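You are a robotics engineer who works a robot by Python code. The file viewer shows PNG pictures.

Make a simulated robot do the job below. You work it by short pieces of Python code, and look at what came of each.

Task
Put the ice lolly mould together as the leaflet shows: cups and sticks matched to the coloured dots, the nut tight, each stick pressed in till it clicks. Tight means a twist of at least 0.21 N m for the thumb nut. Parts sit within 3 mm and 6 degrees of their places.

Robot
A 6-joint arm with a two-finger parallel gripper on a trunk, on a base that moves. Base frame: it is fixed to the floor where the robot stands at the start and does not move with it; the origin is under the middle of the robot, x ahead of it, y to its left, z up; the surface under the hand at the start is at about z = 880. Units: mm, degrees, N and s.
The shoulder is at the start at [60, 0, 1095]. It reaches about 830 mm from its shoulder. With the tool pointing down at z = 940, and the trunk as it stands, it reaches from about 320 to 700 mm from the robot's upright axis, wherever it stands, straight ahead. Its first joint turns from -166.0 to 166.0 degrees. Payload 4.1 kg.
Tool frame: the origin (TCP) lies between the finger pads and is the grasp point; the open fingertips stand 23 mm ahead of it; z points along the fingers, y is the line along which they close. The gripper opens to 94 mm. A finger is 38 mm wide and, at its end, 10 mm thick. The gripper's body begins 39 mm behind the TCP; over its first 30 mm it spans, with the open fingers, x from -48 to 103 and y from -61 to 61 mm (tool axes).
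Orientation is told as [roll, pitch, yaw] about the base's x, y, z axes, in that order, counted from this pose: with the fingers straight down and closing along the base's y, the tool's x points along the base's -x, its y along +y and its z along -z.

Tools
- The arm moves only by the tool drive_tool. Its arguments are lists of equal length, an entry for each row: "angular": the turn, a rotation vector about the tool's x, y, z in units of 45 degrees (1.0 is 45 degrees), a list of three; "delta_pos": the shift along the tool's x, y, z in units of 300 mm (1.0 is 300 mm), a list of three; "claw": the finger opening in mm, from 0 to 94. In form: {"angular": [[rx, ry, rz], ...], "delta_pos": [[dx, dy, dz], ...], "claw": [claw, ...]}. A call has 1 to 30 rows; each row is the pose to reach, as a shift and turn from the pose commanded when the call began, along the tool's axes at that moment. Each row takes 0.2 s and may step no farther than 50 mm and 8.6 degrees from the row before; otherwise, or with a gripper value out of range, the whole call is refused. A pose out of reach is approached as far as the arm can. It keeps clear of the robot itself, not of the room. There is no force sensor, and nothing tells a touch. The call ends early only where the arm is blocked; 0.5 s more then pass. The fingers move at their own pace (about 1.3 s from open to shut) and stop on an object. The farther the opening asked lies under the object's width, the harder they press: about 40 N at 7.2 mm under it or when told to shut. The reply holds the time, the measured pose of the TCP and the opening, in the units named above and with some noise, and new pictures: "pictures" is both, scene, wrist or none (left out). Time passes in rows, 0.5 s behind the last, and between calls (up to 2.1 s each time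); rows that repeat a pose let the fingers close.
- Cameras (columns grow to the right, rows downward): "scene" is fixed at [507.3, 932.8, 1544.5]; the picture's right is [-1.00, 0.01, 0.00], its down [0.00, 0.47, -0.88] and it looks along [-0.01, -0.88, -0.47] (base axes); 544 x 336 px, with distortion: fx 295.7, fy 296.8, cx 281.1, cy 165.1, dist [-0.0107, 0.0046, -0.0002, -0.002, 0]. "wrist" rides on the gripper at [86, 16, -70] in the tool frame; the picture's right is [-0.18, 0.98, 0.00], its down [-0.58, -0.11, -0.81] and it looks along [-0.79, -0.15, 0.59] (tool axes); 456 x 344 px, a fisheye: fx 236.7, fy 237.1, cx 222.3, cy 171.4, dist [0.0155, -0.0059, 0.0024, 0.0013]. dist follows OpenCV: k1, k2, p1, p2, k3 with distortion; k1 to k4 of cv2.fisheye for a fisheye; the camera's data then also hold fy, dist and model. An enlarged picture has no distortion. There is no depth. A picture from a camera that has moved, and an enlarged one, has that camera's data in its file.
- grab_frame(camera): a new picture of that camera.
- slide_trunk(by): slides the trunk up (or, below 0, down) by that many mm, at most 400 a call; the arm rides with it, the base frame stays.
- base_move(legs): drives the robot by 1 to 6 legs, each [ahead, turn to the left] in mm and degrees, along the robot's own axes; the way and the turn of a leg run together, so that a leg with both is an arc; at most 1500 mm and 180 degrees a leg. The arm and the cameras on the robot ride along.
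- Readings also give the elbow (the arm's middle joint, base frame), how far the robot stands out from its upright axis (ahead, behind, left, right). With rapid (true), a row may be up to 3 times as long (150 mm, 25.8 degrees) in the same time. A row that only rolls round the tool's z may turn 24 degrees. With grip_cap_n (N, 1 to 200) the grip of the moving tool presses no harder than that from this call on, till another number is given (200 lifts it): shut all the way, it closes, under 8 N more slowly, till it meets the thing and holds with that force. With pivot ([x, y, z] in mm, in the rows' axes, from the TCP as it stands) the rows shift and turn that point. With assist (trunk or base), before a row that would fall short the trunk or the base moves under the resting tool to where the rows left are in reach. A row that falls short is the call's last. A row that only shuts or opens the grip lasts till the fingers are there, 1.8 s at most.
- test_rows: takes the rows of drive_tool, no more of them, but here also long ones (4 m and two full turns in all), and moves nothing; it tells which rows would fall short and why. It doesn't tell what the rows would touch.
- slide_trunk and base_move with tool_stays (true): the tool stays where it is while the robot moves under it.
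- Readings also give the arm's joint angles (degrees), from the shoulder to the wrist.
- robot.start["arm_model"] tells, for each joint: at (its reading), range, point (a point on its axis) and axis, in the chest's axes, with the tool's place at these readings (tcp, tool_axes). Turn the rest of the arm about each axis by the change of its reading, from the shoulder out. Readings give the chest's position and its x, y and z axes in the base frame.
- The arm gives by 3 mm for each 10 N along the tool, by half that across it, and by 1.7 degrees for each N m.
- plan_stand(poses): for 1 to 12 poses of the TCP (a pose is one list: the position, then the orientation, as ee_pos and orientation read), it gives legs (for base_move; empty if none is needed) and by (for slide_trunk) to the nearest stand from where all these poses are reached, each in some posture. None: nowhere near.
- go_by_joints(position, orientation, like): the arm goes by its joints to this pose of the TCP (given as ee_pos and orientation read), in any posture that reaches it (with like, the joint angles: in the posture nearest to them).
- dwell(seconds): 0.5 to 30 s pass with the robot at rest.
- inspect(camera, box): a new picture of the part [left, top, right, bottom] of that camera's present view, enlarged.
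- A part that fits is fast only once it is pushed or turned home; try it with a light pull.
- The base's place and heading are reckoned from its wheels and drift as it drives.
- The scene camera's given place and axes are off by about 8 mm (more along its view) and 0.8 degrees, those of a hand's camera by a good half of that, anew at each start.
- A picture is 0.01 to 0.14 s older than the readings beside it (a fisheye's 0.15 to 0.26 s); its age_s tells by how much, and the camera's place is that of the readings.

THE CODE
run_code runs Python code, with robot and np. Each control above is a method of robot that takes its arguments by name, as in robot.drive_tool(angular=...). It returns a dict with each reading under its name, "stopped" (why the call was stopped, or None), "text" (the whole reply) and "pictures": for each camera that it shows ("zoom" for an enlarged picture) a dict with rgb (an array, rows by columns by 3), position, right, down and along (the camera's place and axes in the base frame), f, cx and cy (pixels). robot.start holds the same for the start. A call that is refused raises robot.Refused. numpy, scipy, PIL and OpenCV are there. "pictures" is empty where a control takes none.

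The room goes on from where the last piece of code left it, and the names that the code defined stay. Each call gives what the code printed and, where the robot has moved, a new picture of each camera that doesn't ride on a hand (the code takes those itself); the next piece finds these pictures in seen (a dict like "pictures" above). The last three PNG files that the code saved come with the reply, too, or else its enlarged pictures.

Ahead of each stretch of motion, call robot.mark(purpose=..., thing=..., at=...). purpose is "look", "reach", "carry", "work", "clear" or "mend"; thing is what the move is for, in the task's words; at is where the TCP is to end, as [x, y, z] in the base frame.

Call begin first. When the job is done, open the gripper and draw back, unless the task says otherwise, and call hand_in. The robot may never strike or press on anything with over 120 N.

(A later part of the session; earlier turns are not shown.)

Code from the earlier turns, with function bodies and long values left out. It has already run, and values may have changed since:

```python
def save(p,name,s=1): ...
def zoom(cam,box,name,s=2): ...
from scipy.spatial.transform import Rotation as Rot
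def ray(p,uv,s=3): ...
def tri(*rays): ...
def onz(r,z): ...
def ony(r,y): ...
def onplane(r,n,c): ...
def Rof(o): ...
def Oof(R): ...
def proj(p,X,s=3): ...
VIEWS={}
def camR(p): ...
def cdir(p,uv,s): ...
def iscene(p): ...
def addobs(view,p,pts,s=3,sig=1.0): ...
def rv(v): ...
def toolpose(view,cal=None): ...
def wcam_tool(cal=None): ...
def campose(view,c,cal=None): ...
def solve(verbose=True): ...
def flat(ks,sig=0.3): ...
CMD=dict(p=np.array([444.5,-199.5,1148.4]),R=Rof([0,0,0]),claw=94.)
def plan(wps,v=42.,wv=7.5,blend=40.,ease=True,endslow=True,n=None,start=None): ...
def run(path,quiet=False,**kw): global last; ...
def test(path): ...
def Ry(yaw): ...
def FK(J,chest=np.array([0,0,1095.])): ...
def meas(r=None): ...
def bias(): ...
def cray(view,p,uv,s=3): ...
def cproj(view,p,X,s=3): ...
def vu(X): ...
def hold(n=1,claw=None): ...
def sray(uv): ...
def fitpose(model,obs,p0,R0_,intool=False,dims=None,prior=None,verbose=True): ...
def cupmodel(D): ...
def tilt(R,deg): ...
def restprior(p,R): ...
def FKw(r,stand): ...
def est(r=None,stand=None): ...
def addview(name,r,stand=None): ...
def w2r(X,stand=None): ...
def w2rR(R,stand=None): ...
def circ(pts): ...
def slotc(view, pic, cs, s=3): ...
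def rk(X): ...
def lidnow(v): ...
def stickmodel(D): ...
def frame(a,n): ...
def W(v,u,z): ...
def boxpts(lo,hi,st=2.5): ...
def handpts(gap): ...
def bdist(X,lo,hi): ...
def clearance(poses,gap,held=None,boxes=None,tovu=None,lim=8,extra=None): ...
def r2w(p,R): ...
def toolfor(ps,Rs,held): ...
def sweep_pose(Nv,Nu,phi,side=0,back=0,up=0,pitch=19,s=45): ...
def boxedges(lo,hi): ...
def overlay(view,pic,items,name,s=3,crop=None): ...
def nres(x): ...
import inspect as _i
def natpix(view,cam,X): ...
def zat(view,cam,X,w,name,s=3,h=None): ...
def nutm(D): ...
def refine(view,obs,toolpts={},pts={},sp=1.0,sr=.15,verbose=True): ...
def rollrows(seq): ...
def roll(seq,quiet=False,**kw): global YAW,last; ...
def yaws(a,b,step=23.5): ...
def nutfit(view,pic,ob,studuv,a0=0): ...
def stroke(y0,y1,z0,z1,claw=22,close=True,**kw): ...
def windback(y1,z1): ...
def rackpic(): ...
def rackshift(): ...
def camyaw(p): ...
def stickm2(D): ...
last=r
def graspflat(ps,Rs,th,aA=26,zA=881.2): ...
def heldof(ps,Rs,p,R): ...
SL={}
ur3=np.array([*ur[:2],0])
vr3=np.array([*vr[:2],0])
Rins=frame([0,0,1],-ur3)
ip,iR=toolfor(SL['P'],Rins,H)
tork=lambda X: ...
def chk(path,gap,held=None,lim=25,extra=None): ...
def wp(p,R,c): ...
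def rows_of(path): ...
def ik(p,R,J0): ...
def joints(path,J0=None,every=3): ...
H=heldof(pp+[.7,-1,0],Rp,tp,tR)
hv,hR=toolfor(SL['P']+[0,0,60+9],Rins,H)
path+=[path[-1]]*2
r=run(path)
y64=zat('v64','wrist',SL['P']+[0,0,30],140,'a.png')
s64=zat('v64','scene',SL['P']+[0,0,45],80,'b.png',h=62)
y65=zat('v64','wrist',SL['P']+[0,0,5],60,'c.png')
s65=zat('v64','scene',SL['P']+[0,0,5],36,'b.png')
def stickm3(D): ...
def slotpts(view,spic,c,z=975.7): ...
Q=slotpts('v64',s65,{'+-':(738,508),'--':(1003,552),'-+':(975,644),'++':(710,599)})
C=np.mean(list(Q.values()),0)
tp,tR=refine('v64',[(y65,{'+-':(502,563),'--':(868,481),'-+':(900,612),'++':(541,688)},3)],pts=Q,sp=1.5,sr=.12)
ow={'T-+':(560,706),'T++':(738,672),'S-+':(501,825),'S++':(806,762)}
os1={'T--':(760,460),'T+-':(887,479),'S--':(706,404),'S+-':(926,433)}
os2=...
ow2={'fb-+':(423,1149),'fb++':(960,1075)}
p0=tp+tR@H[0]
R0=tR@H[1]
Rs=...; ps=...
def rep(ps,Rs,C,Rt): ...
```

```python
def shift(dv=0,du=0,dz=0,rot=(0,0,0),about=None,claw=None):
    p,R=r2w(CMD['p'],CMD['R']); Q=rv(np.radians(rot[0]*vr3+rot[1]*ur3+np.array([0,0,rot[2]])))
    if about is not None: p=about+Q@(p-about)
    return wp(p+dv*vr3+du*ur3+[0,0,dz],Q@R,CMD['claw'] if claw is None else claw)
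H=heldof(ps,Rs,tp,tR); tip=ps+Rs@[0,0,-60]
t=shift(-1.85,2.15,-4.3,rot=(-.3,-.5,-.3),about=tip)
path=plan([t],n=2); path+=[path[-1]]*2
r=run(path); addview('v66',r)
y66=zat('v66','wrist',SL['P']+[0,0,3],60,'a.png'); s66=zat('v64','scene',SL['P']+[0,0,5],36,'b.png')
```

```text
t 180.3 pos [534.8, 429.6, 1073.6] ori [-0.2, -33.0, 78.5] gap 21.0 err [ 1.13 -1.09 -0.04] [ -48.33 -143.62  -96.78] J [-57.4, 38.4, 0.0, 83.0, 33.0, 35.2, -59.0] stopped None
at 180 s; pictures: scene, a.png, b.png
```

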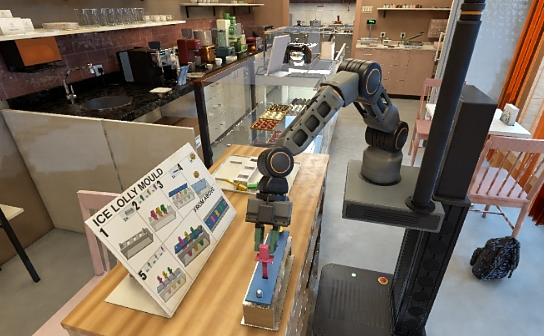

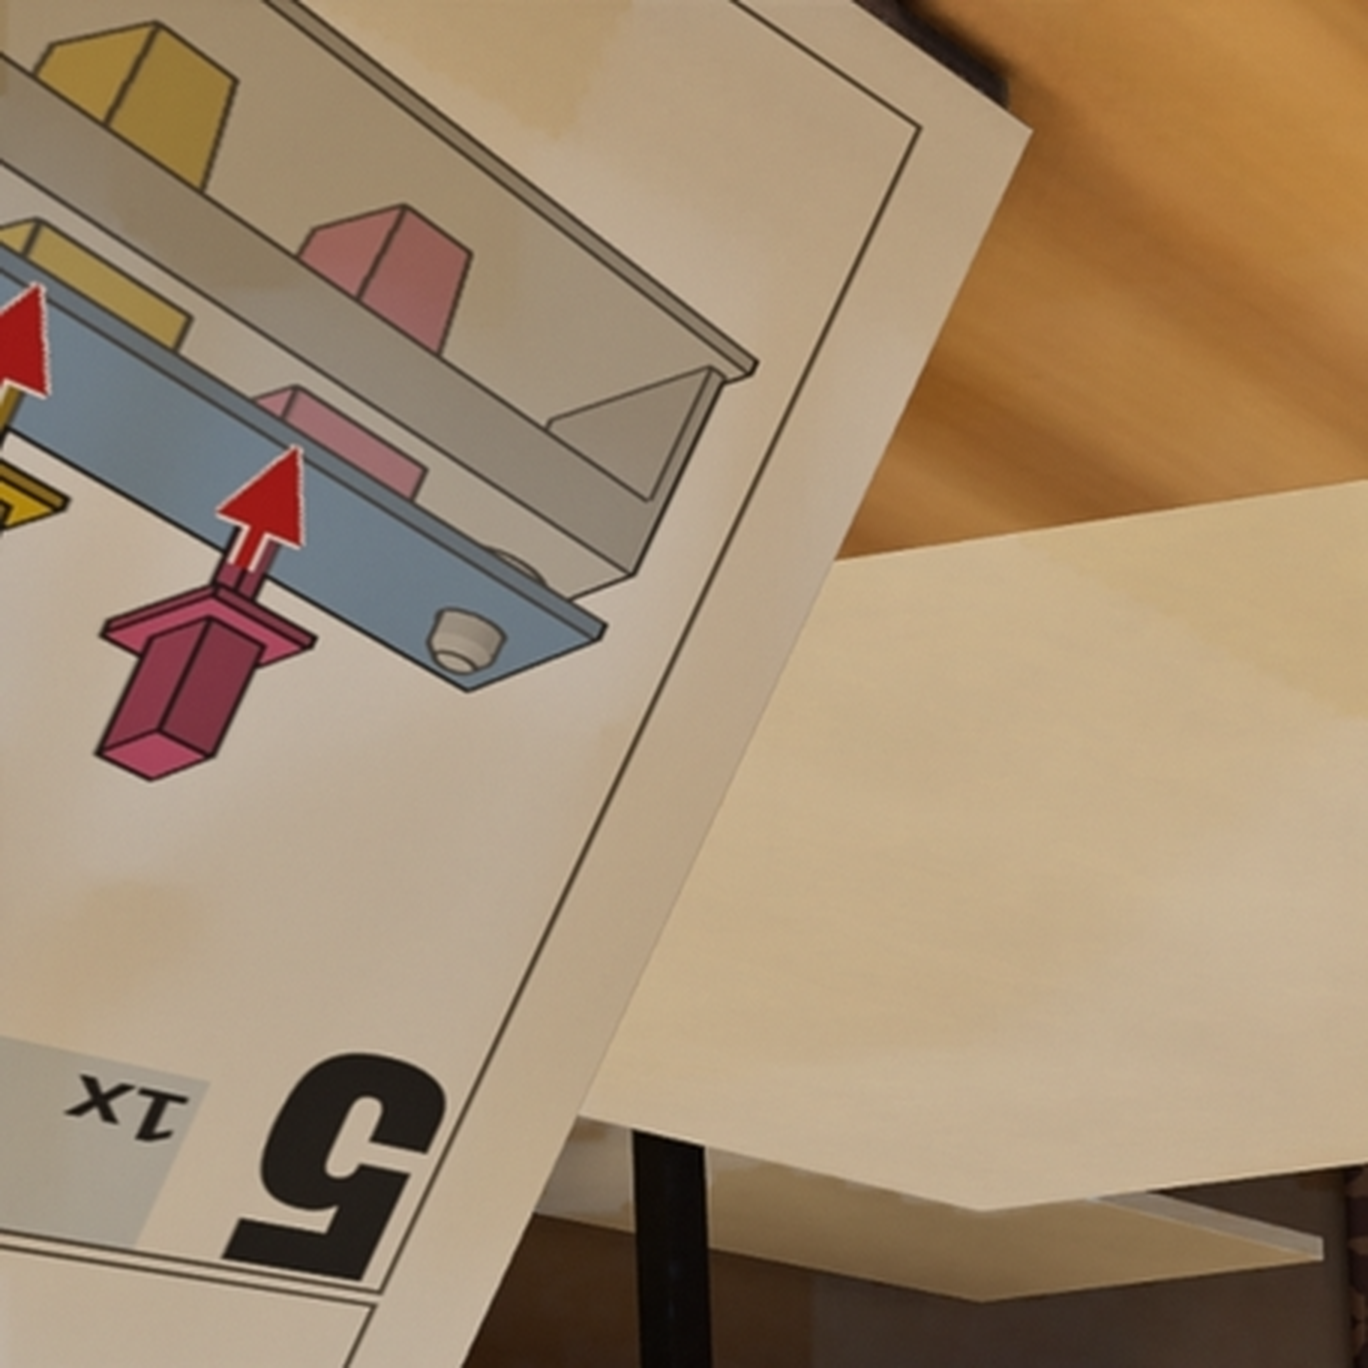

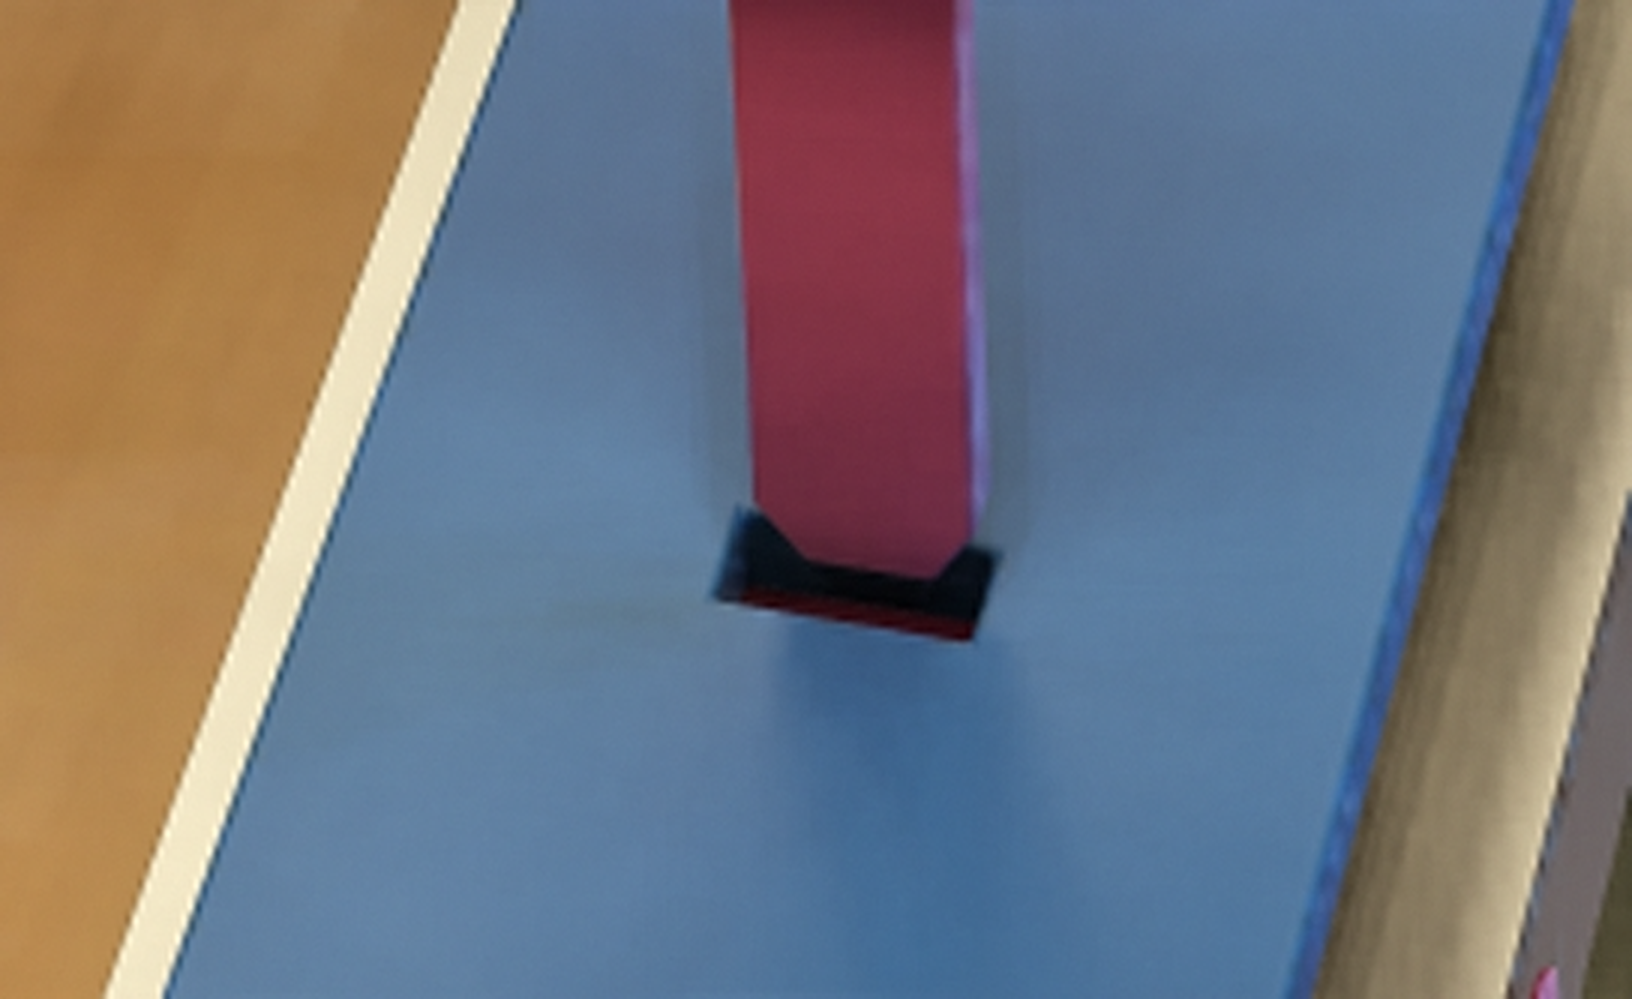

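```python
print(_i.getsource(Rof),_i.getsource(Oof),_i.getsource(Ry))
R0=np.diag([-1.,1,-1])
import types
used=set()
for k,f in list(globals().items()):
    if isinstance(f,types.FunctionType) and f.__globals__ is globals():
        def names(c):
            s=set(c.co_names)
            for x in c.co_consts:
                if isinstance(x,types.CodeType): s|=names(x)
            return s
        used|={n for n in names(f.__code__) if n in globals() and not isinstance(globals()[n],(types.FunctionType,types.ModuleType,type))}
print(sorted(used))
addview('v66',last); print(Oof(VIEWS['v66']['R']),Oof(CMD['R']))
y66=zat('v66','wrist',SL['P']+[0,0,3],60,'a.png')
```

```text
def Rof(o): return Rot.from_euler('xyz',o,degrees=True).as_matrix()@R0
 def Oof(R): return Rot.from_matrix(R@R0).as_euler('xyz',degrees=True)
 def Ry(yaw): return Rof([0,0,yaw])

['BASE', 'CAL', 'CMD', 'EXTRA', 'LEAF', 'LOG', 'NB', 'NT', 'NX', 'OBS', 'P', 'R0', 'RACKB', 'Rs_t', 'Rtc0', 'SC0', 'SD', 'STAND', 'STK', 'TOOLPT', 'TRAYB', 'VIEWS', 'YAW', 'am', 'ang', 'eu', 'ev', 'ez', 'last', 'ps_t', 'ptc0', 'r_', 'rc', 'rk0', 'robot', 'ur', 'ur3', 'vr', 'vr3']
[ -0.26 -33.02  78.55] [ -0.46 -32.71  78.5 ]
at 180 s; pictures: a.png
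```

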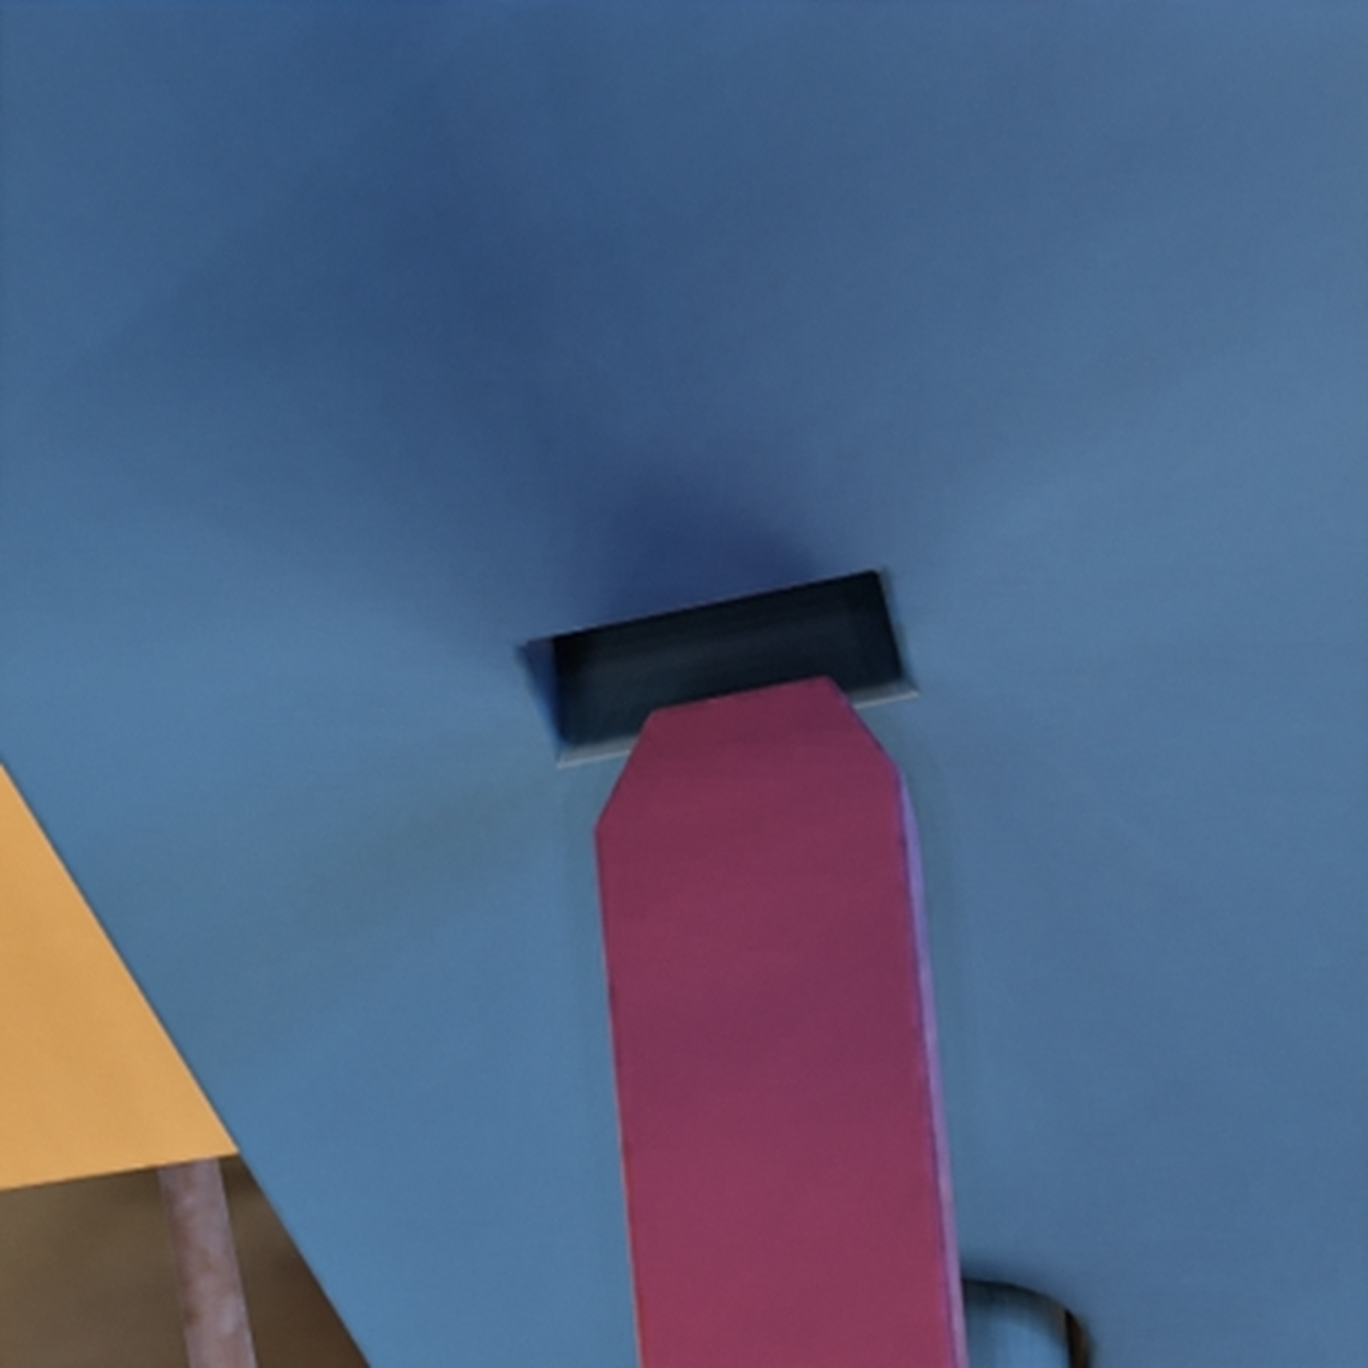

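```python
DIM={'bw':(5.85,.01),'tw':(3.41,.01),'bn':(1.85,.01),'tl':(4.36,.01)}
def tipfit(view,obs,H,C,Rt):
    tp,tR=toolpose(view); Rh=tR@H[1]
    ps,Rs,_=fitpose(stickm3,obs,tp+tR@H[0],Rh,dims=DIM,prior=lambda p,R:Rot.from_matrix(R@Rh.T).as_rotvec()/np.radians(.3))
    rep(ps,Rs,C,Rt); return ps,Rs
tp,tR=refine('v66',[(y66,{'+-':(517,647),'--':(886,567),'-+':(919,694),'++':(557,769)},3)],pts=Q,sp=1.5,sr=.12)
ps,Rs=tipfit('v66',[('v66',y66,{'T-+':(652,711),'T++':(828,676),'S-+':(595,828),'S++':(898,768)},3),('v66',s66,{'T--':(807,561),'T+-':(933,580),'S--':(755,505),'S+-':(973,537)},3)],H,C,Rins)
```

```text
view off [-0.42 -1.26 -2.06] [-0.02  0.01 -0.  ] res [0.2, 0.1, 0.1, 0.2]
fit p [ 541.65  447.13 1038.13] +- [0.33 0.36 0.2 ] [0.3 0.3 0.3] res [0.1, 0.1, 0.2, 0.2, 0.3, 0.3, 0.3, 0.2] {'bw': 5.85, 'tw': 3.41, 'bn': 1.85, 'tl': 4.36}
tip [-1.07  0.02  2.43] flange [-0.81 -0.57 62.43] rot about v,u,z [0.57 0.24 0.52]
at 180 s; pictures: none, as the robot has not moved
```

```python
path=[shift(.6,0,-1.5),shift(.8,0,-4),shift(.8,0,-6.5),shift(.8,0,-8)]; path+=[path[-1]]
r=run(path); addview('v67',r)
y67=zat('v67','wrist',SL['P']+[0,0,3],60,'a.png'); s67=zat('v64','scene',SL['P']+[0,0,5],36,'b.png')
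```

```text
t 181.4 pos [537.6, 431.7, 1066.2] ori [-0.2, -33.0, 78.5] gap 21.0 err [3.15 1.17 0.56] [0.33 0.16 0.14] J [-57.4, 39.2, 0.0, 82.9, 33.5, 34.8, -59.6] stopped None
at 181 s; pictures: scene, a.png, b.png
```

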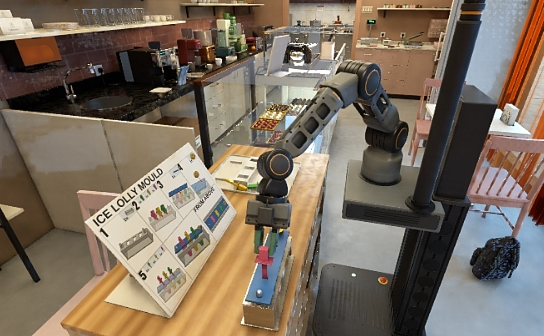

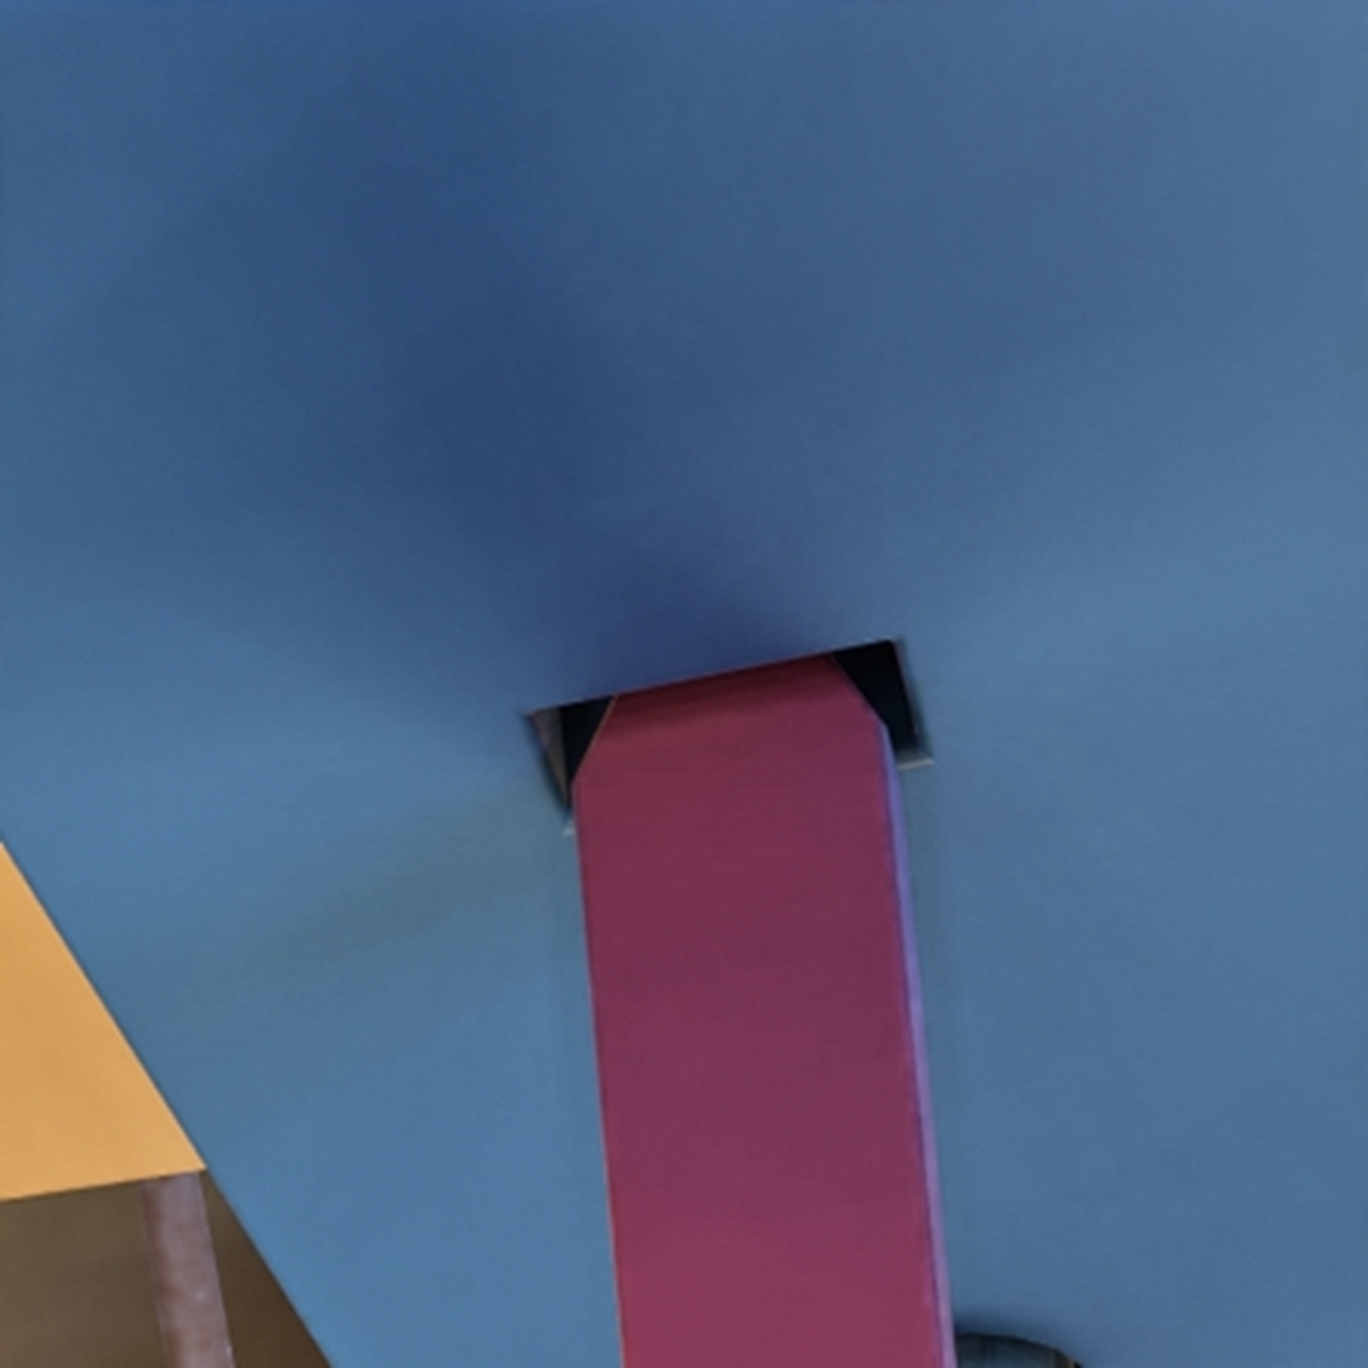

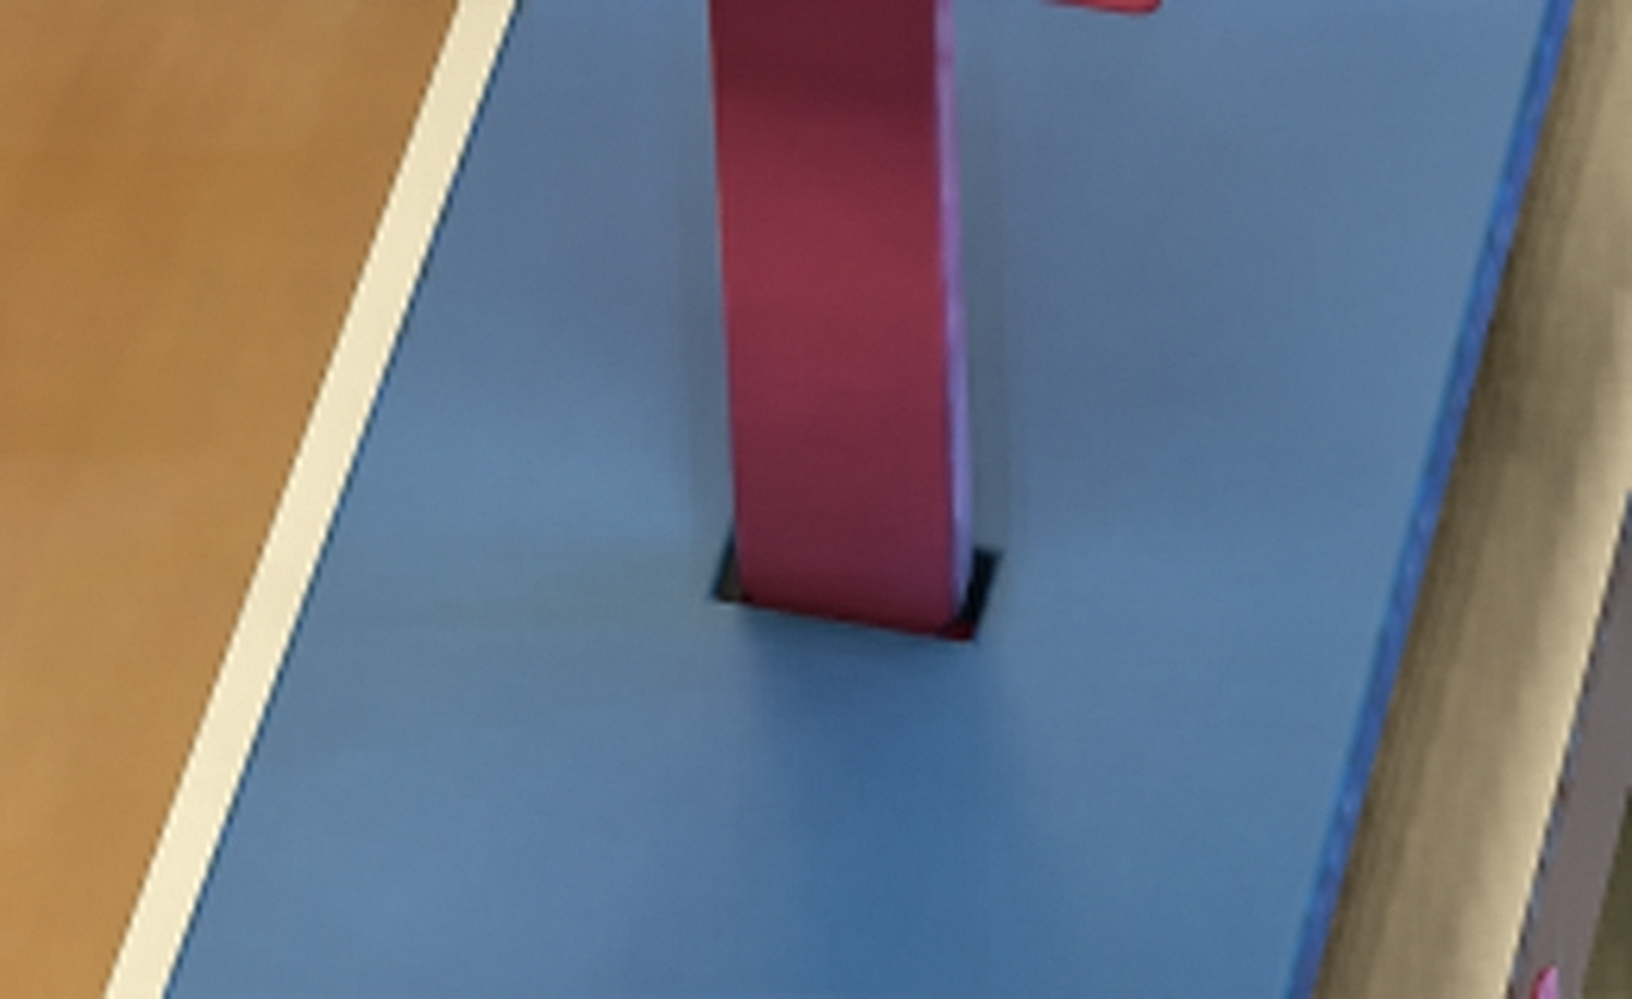

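```python
path=plan([shift(0,.4,-53)],v=11); path+=[path[-1]]
r=run(path); addview('v68',r); print(toolpose('v68')[0])
y68=zat('v68','wrist',SL['P']+[0,0,10],130,'a.png'); s68=zat('v64','scene',SL['P']+[0,0,15],50,'b.png')
```

```text
t 183.3 pos [537.6, 430.7, 1013.7] ori [-0.2, -32.9, 78.6] gap 21.0 err [ 3.07 -0.22  1.06] [0.23 0.18 0.24] J [-57.3, 44.1, 0.0, 84.2, 39.4, 29.7, -66.6] stopped None
[ 539.98  429.01 1014.64]
at 183 s; pictures: scene, a.png, b.png
```

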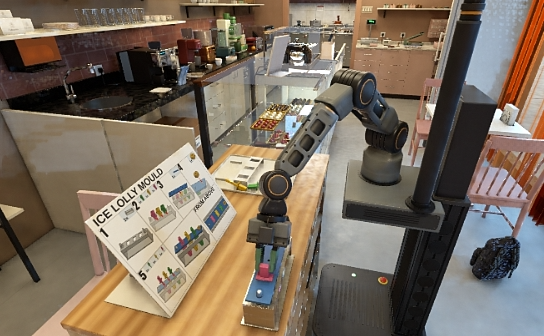

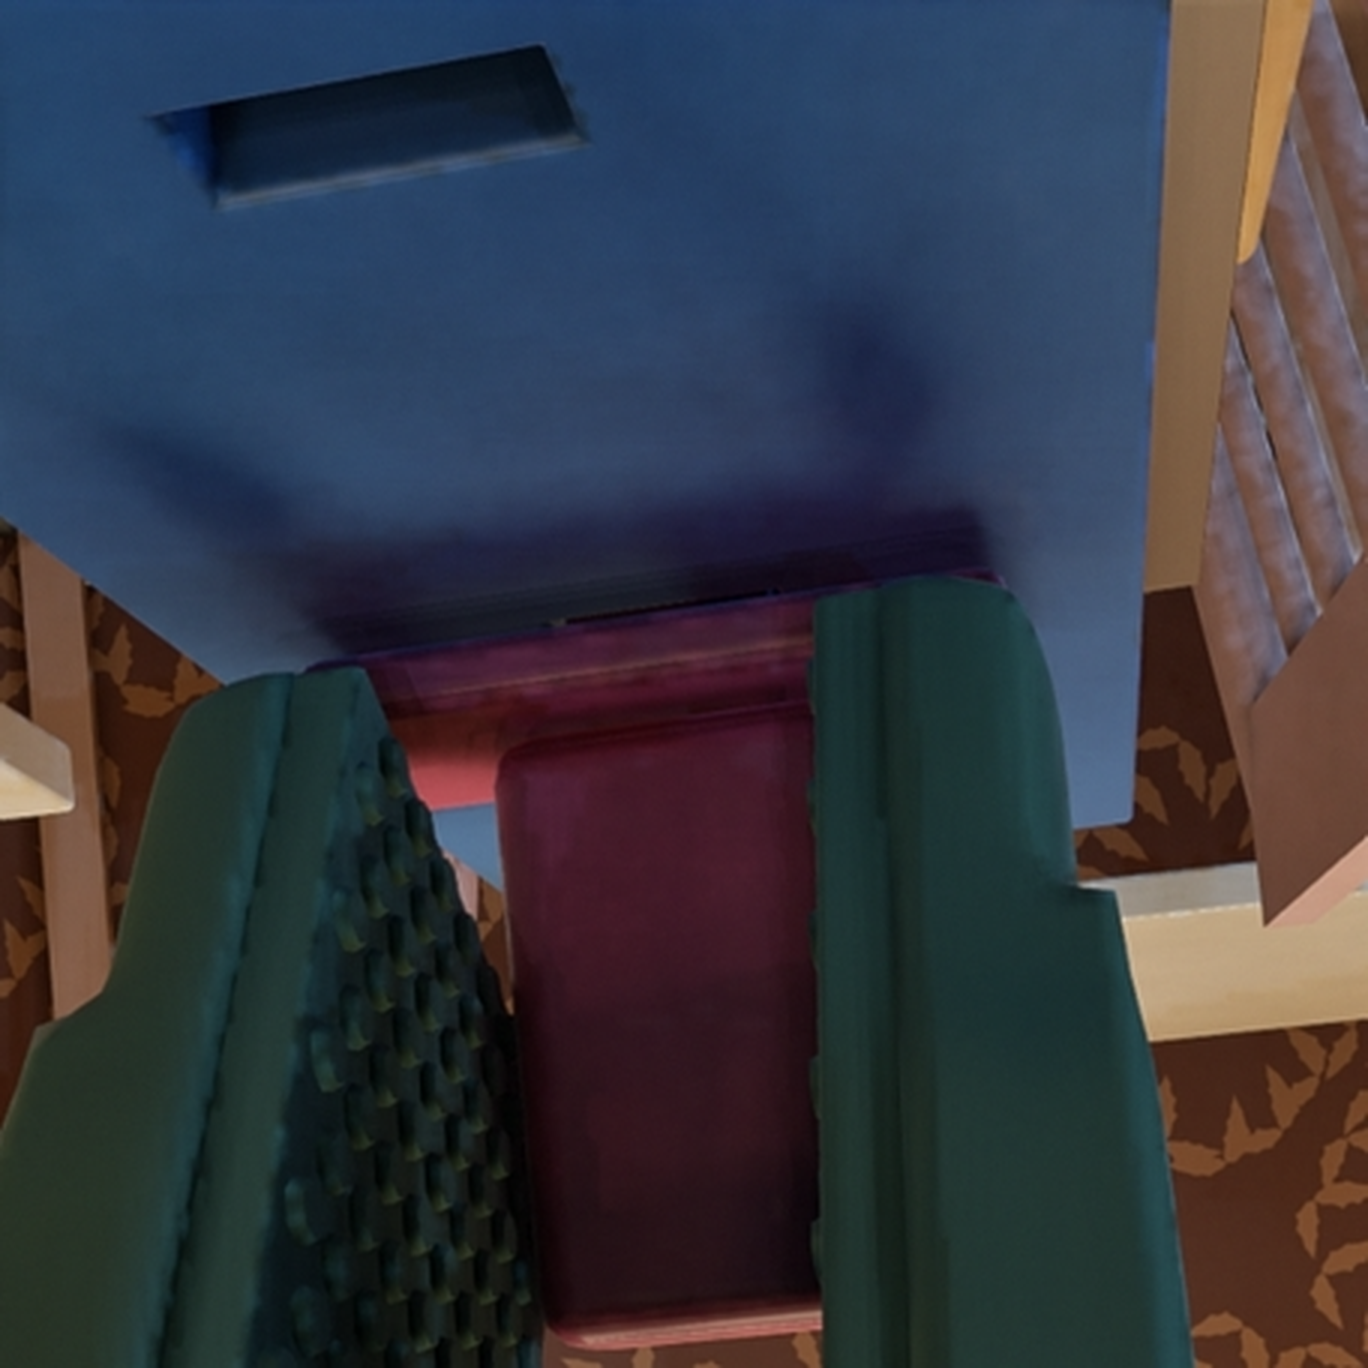

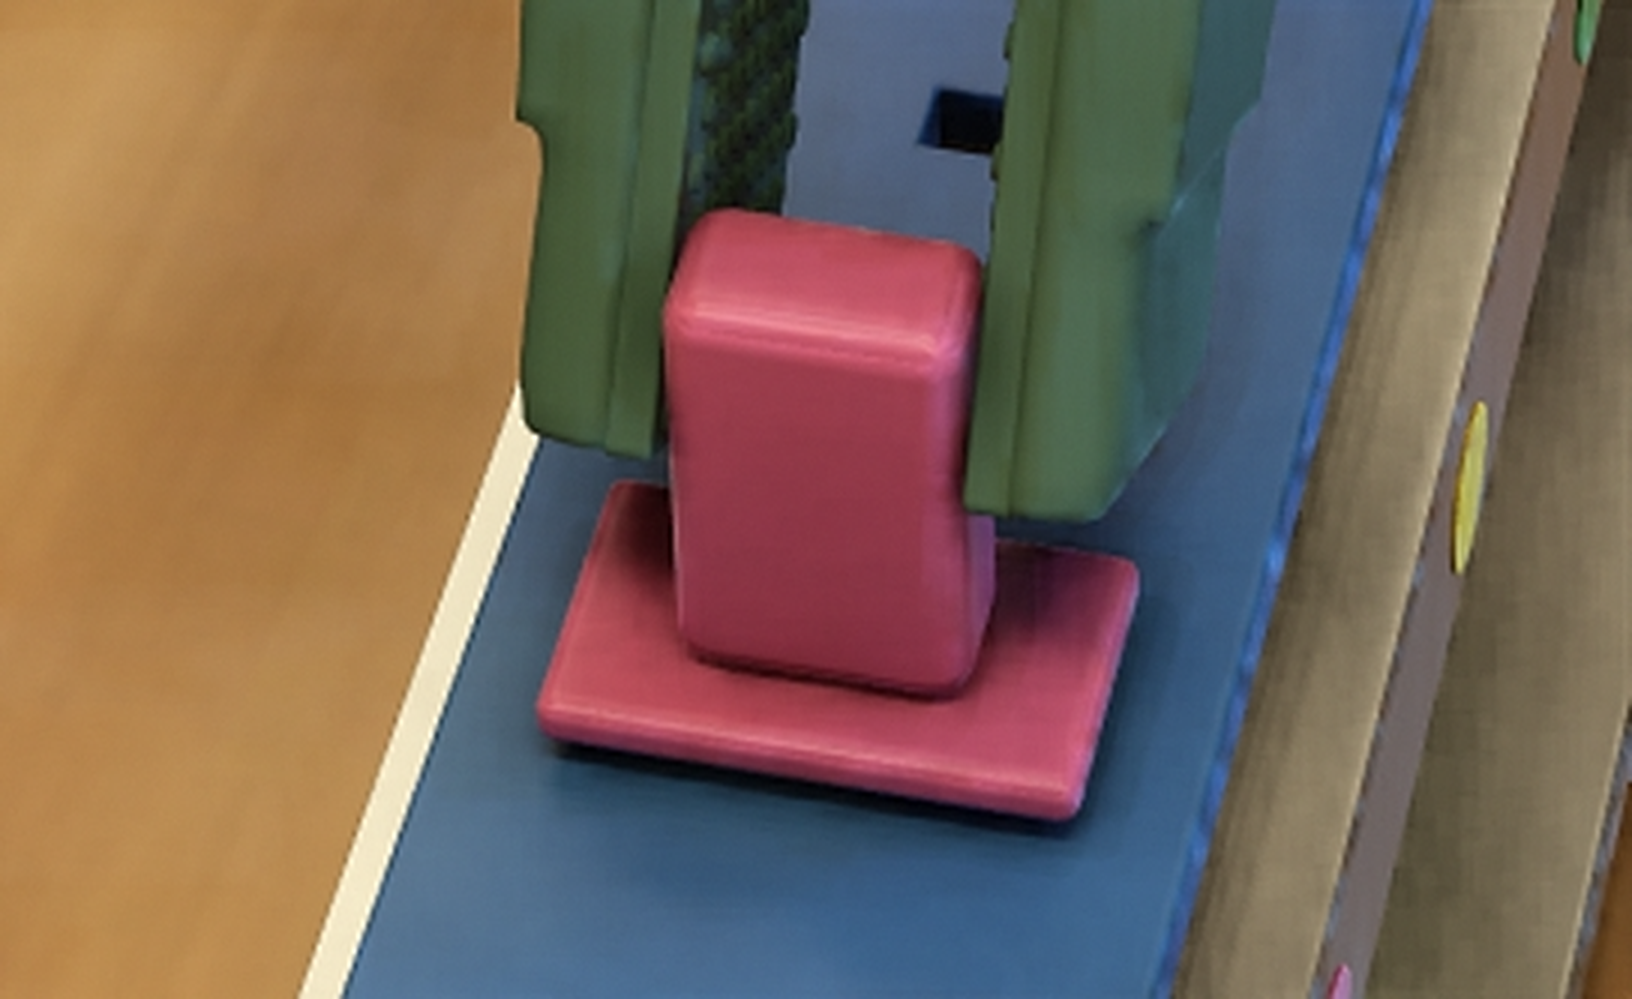

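```python
Z0=CMD['p'].copy(); robot.mark(purpose='work',thing='pink stick',at=(Z0+[0,0,-7.5]).tolist())
path=[shift(0,0,-z) for z in (2,4,6,7.5,7.5)]
r=run(path); addview('v69',r); print(toolpose('v69')[0])
y69=zat('v68','wrist',SL['P']+[0,0,10],130,'a.png'); s69=zat('v64','scene',SL['P']+[0,0,15],50,'b.png')
```

```text
t 184.4 pos [536.4, 430.6, 1012.3] ori [-0.4, -33.1, 78.6] gap 21.0 err [ 1.87 -0.32  7.16] [ 0.4  -0.03  0.13] J [-57.3, 44.3, 0.0, 84.5, 40.3, 29.1, -67.6] stopped None
[ 539.42  428.91 1012.31]
at 184 s; pictures: scene, a.png, b.png
```

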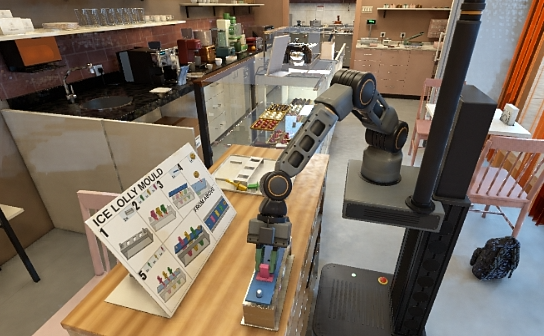

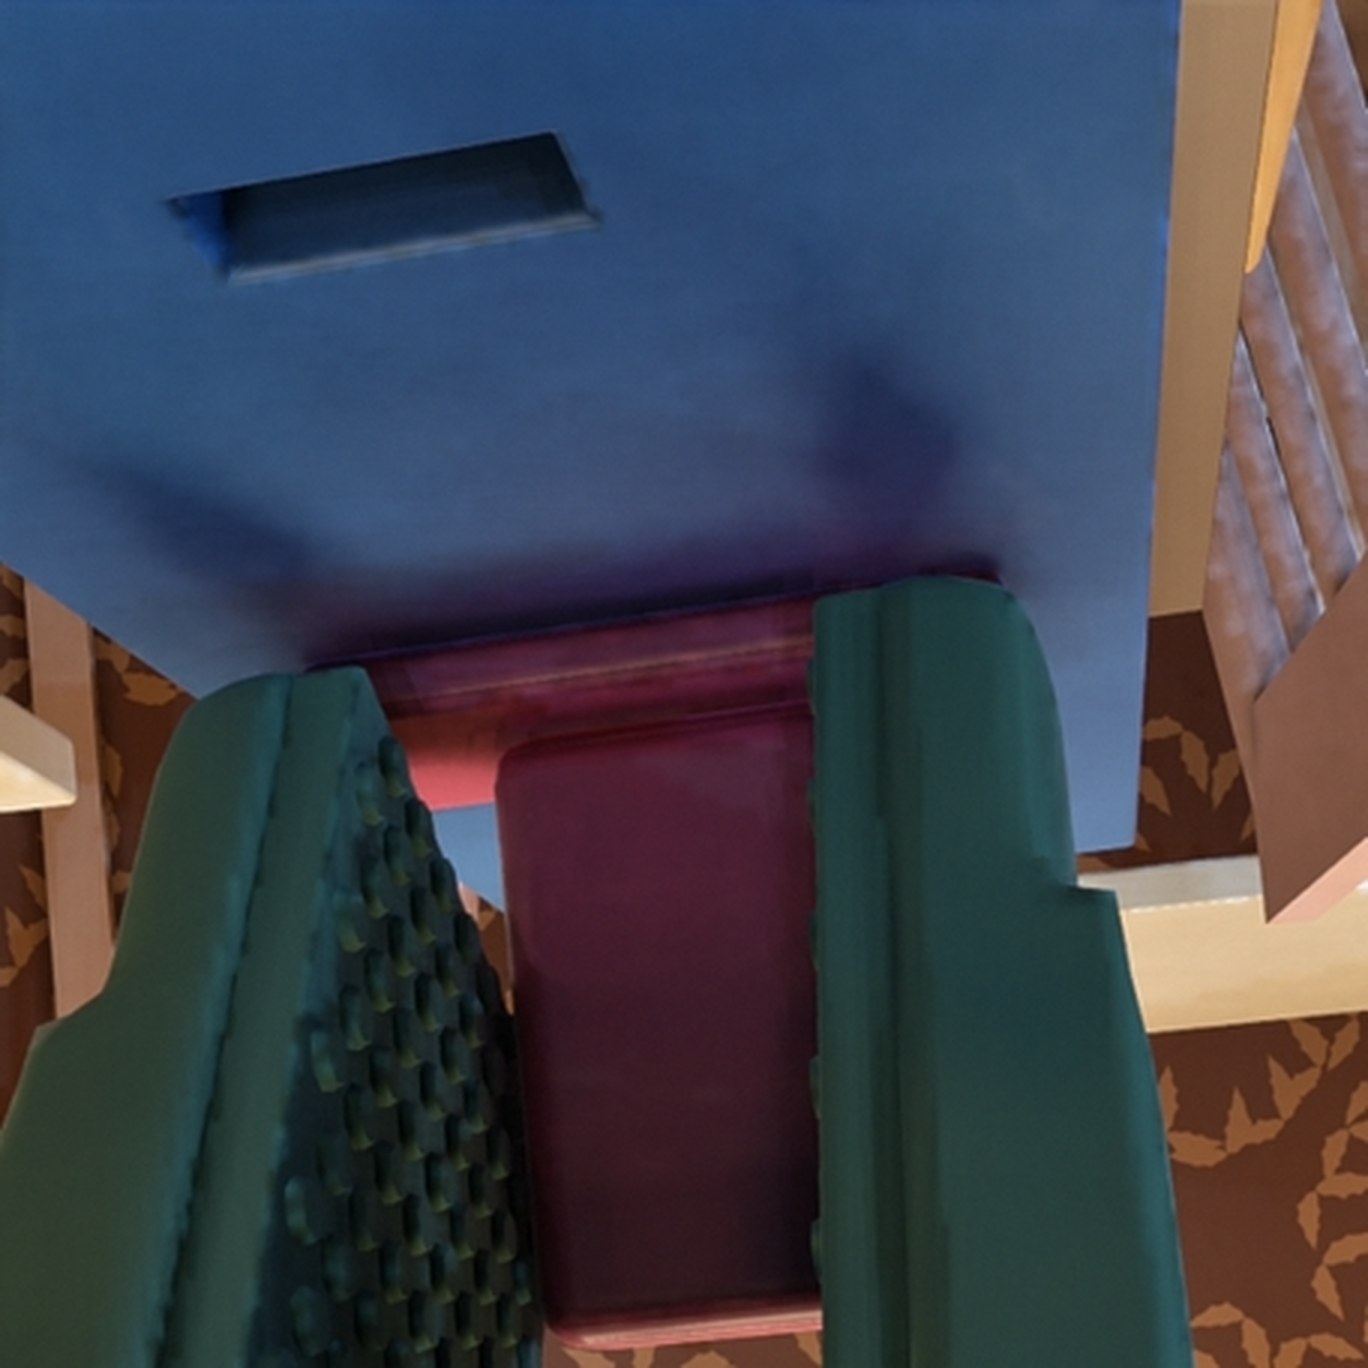

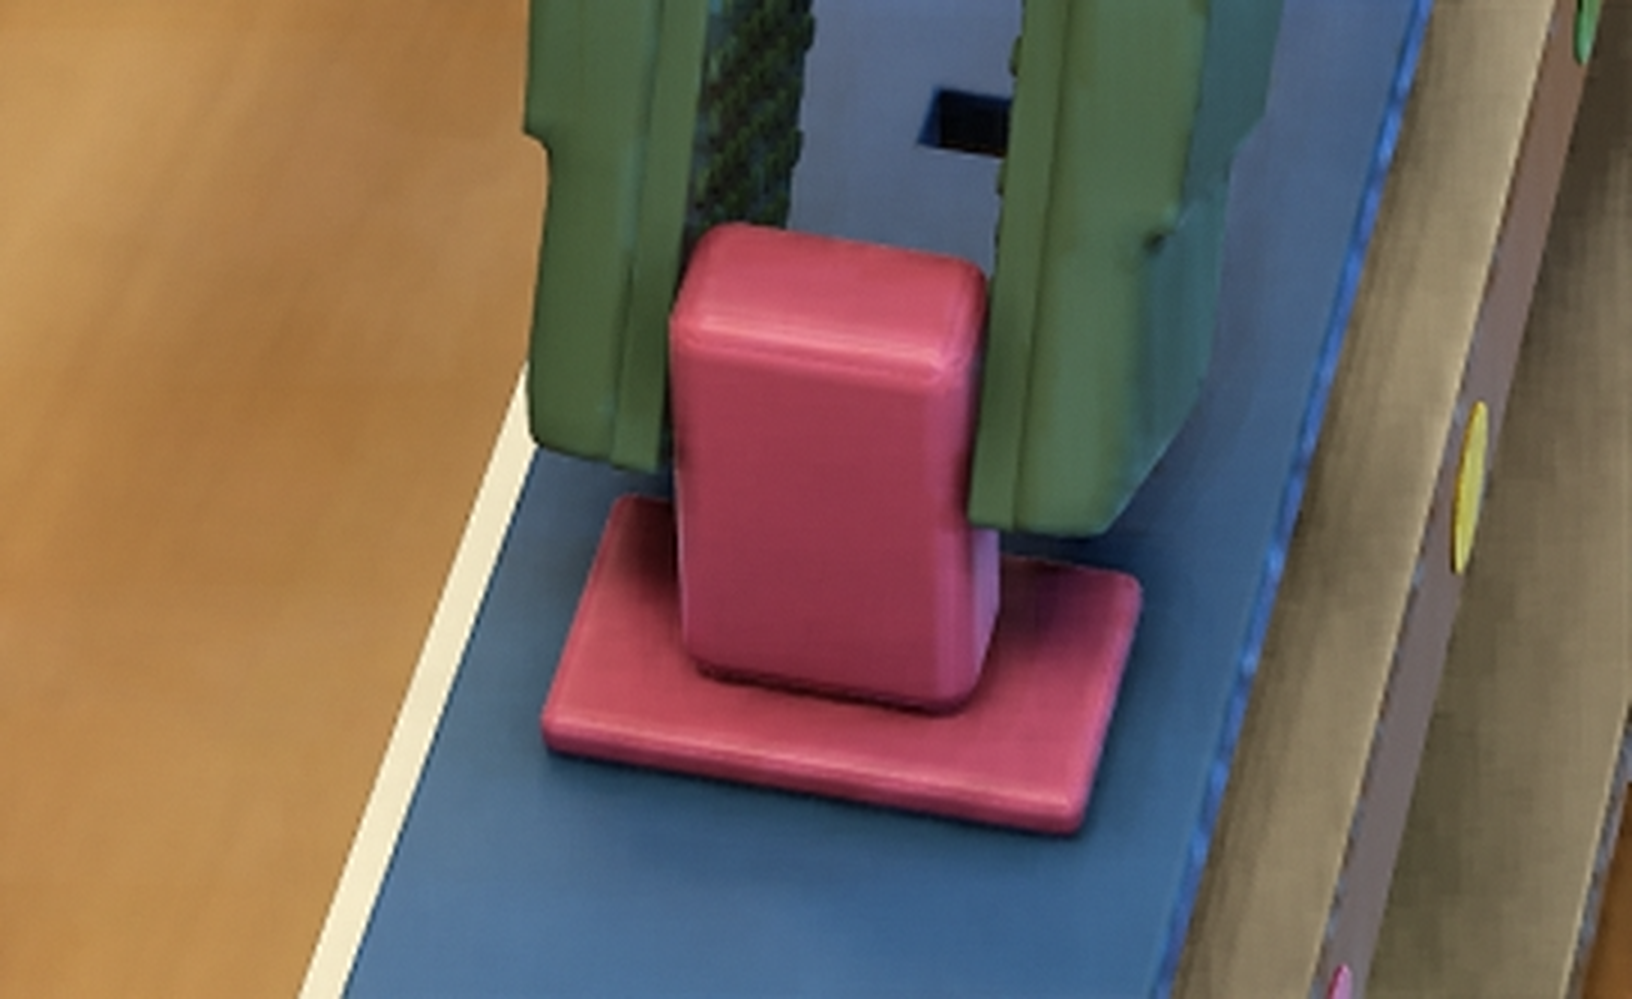

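```python
QY={k:v-SL['P']+SL['Y'] for k,v in Q.items()}
for vw,pic,c,sp_,fl in [('v68',y68,{'+-':(146,118),'--':(548,43),'-+':(592,143),'++':(213,211)},s68,{'f--':(544,716),'f+-':(1074,800),'fh++':(1132,566),'fh-+':(616,487)}),('v69',y69,{'+-':(163,203),'--':(558,130),'-+':(604,225),'++':(228,285)},s69,{'f--':(549,728),'f+-':(1078,813),'fh++':(1135,581),'fh-+':(621,499)})]:
    tp,tR=refine(vw,[(pic,c,3)],pts=QY,sp=1.5,sr=.12); rep(tp+tR@H[0],tR@H[1],C,Rins)
    Rh=tR@H[1]; a,b,_=fitpose(stickm3,[(vw,sp_,fl,3)],tp+tR@H[0],Rh,prior=lambda p,R:np.r_[Rot.from_matrix(R@Rh.T).as_rotvec()/np.radians(.3),(p-C)@ur3/.01]); rep(a,b,C,Rins)
y70=zat('v69','wrist',SL['P']+[0,-8,1],50,'a.png')
```

```text
view off [-1.4  -1.   -2.08] [ 0.    0.01 -0.01] res [0.2, 0.1, 0.1, 0.1]
tip [ -0.21   0.92 -57.07] flange [0.06 0.36 2.93] rot about v,u,z [0.54 0.25 0.51]
fit p [542.81 447.47 978.01] +- [0.24 0.05 0.32] [0.3  0.29 0.28] res [0.6, 0.6, 0.2, 0.2] {}
tip [  0.06   0.54 -57.68] flange [0.26 0.   2.31] rot about v,u,z [0.52 0.19 0.51]
view off [-1.02 -1.65 -2.24] [ 0.  0. -0.] res [0.2, 0.2, 0.1, 0.0]
tip [  0.05   0.51 -59.48] flange [ 0.15 -0.28  0.52] rot about v,u,z [0.76 0.09 0.46]
fit p [542.55 447.53 976.71] +- [0.23 0.05 0.32] [0.3  0.29 0.28] res [0.5, 0.6, 0.1, 0.2] {}
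tip [ -0.03   0.78 -58.98] flange [-0.01  0.    1.01] rot about v,u,z [0.74 0.02 0.44]
at 184 s; pictures: a.png
```

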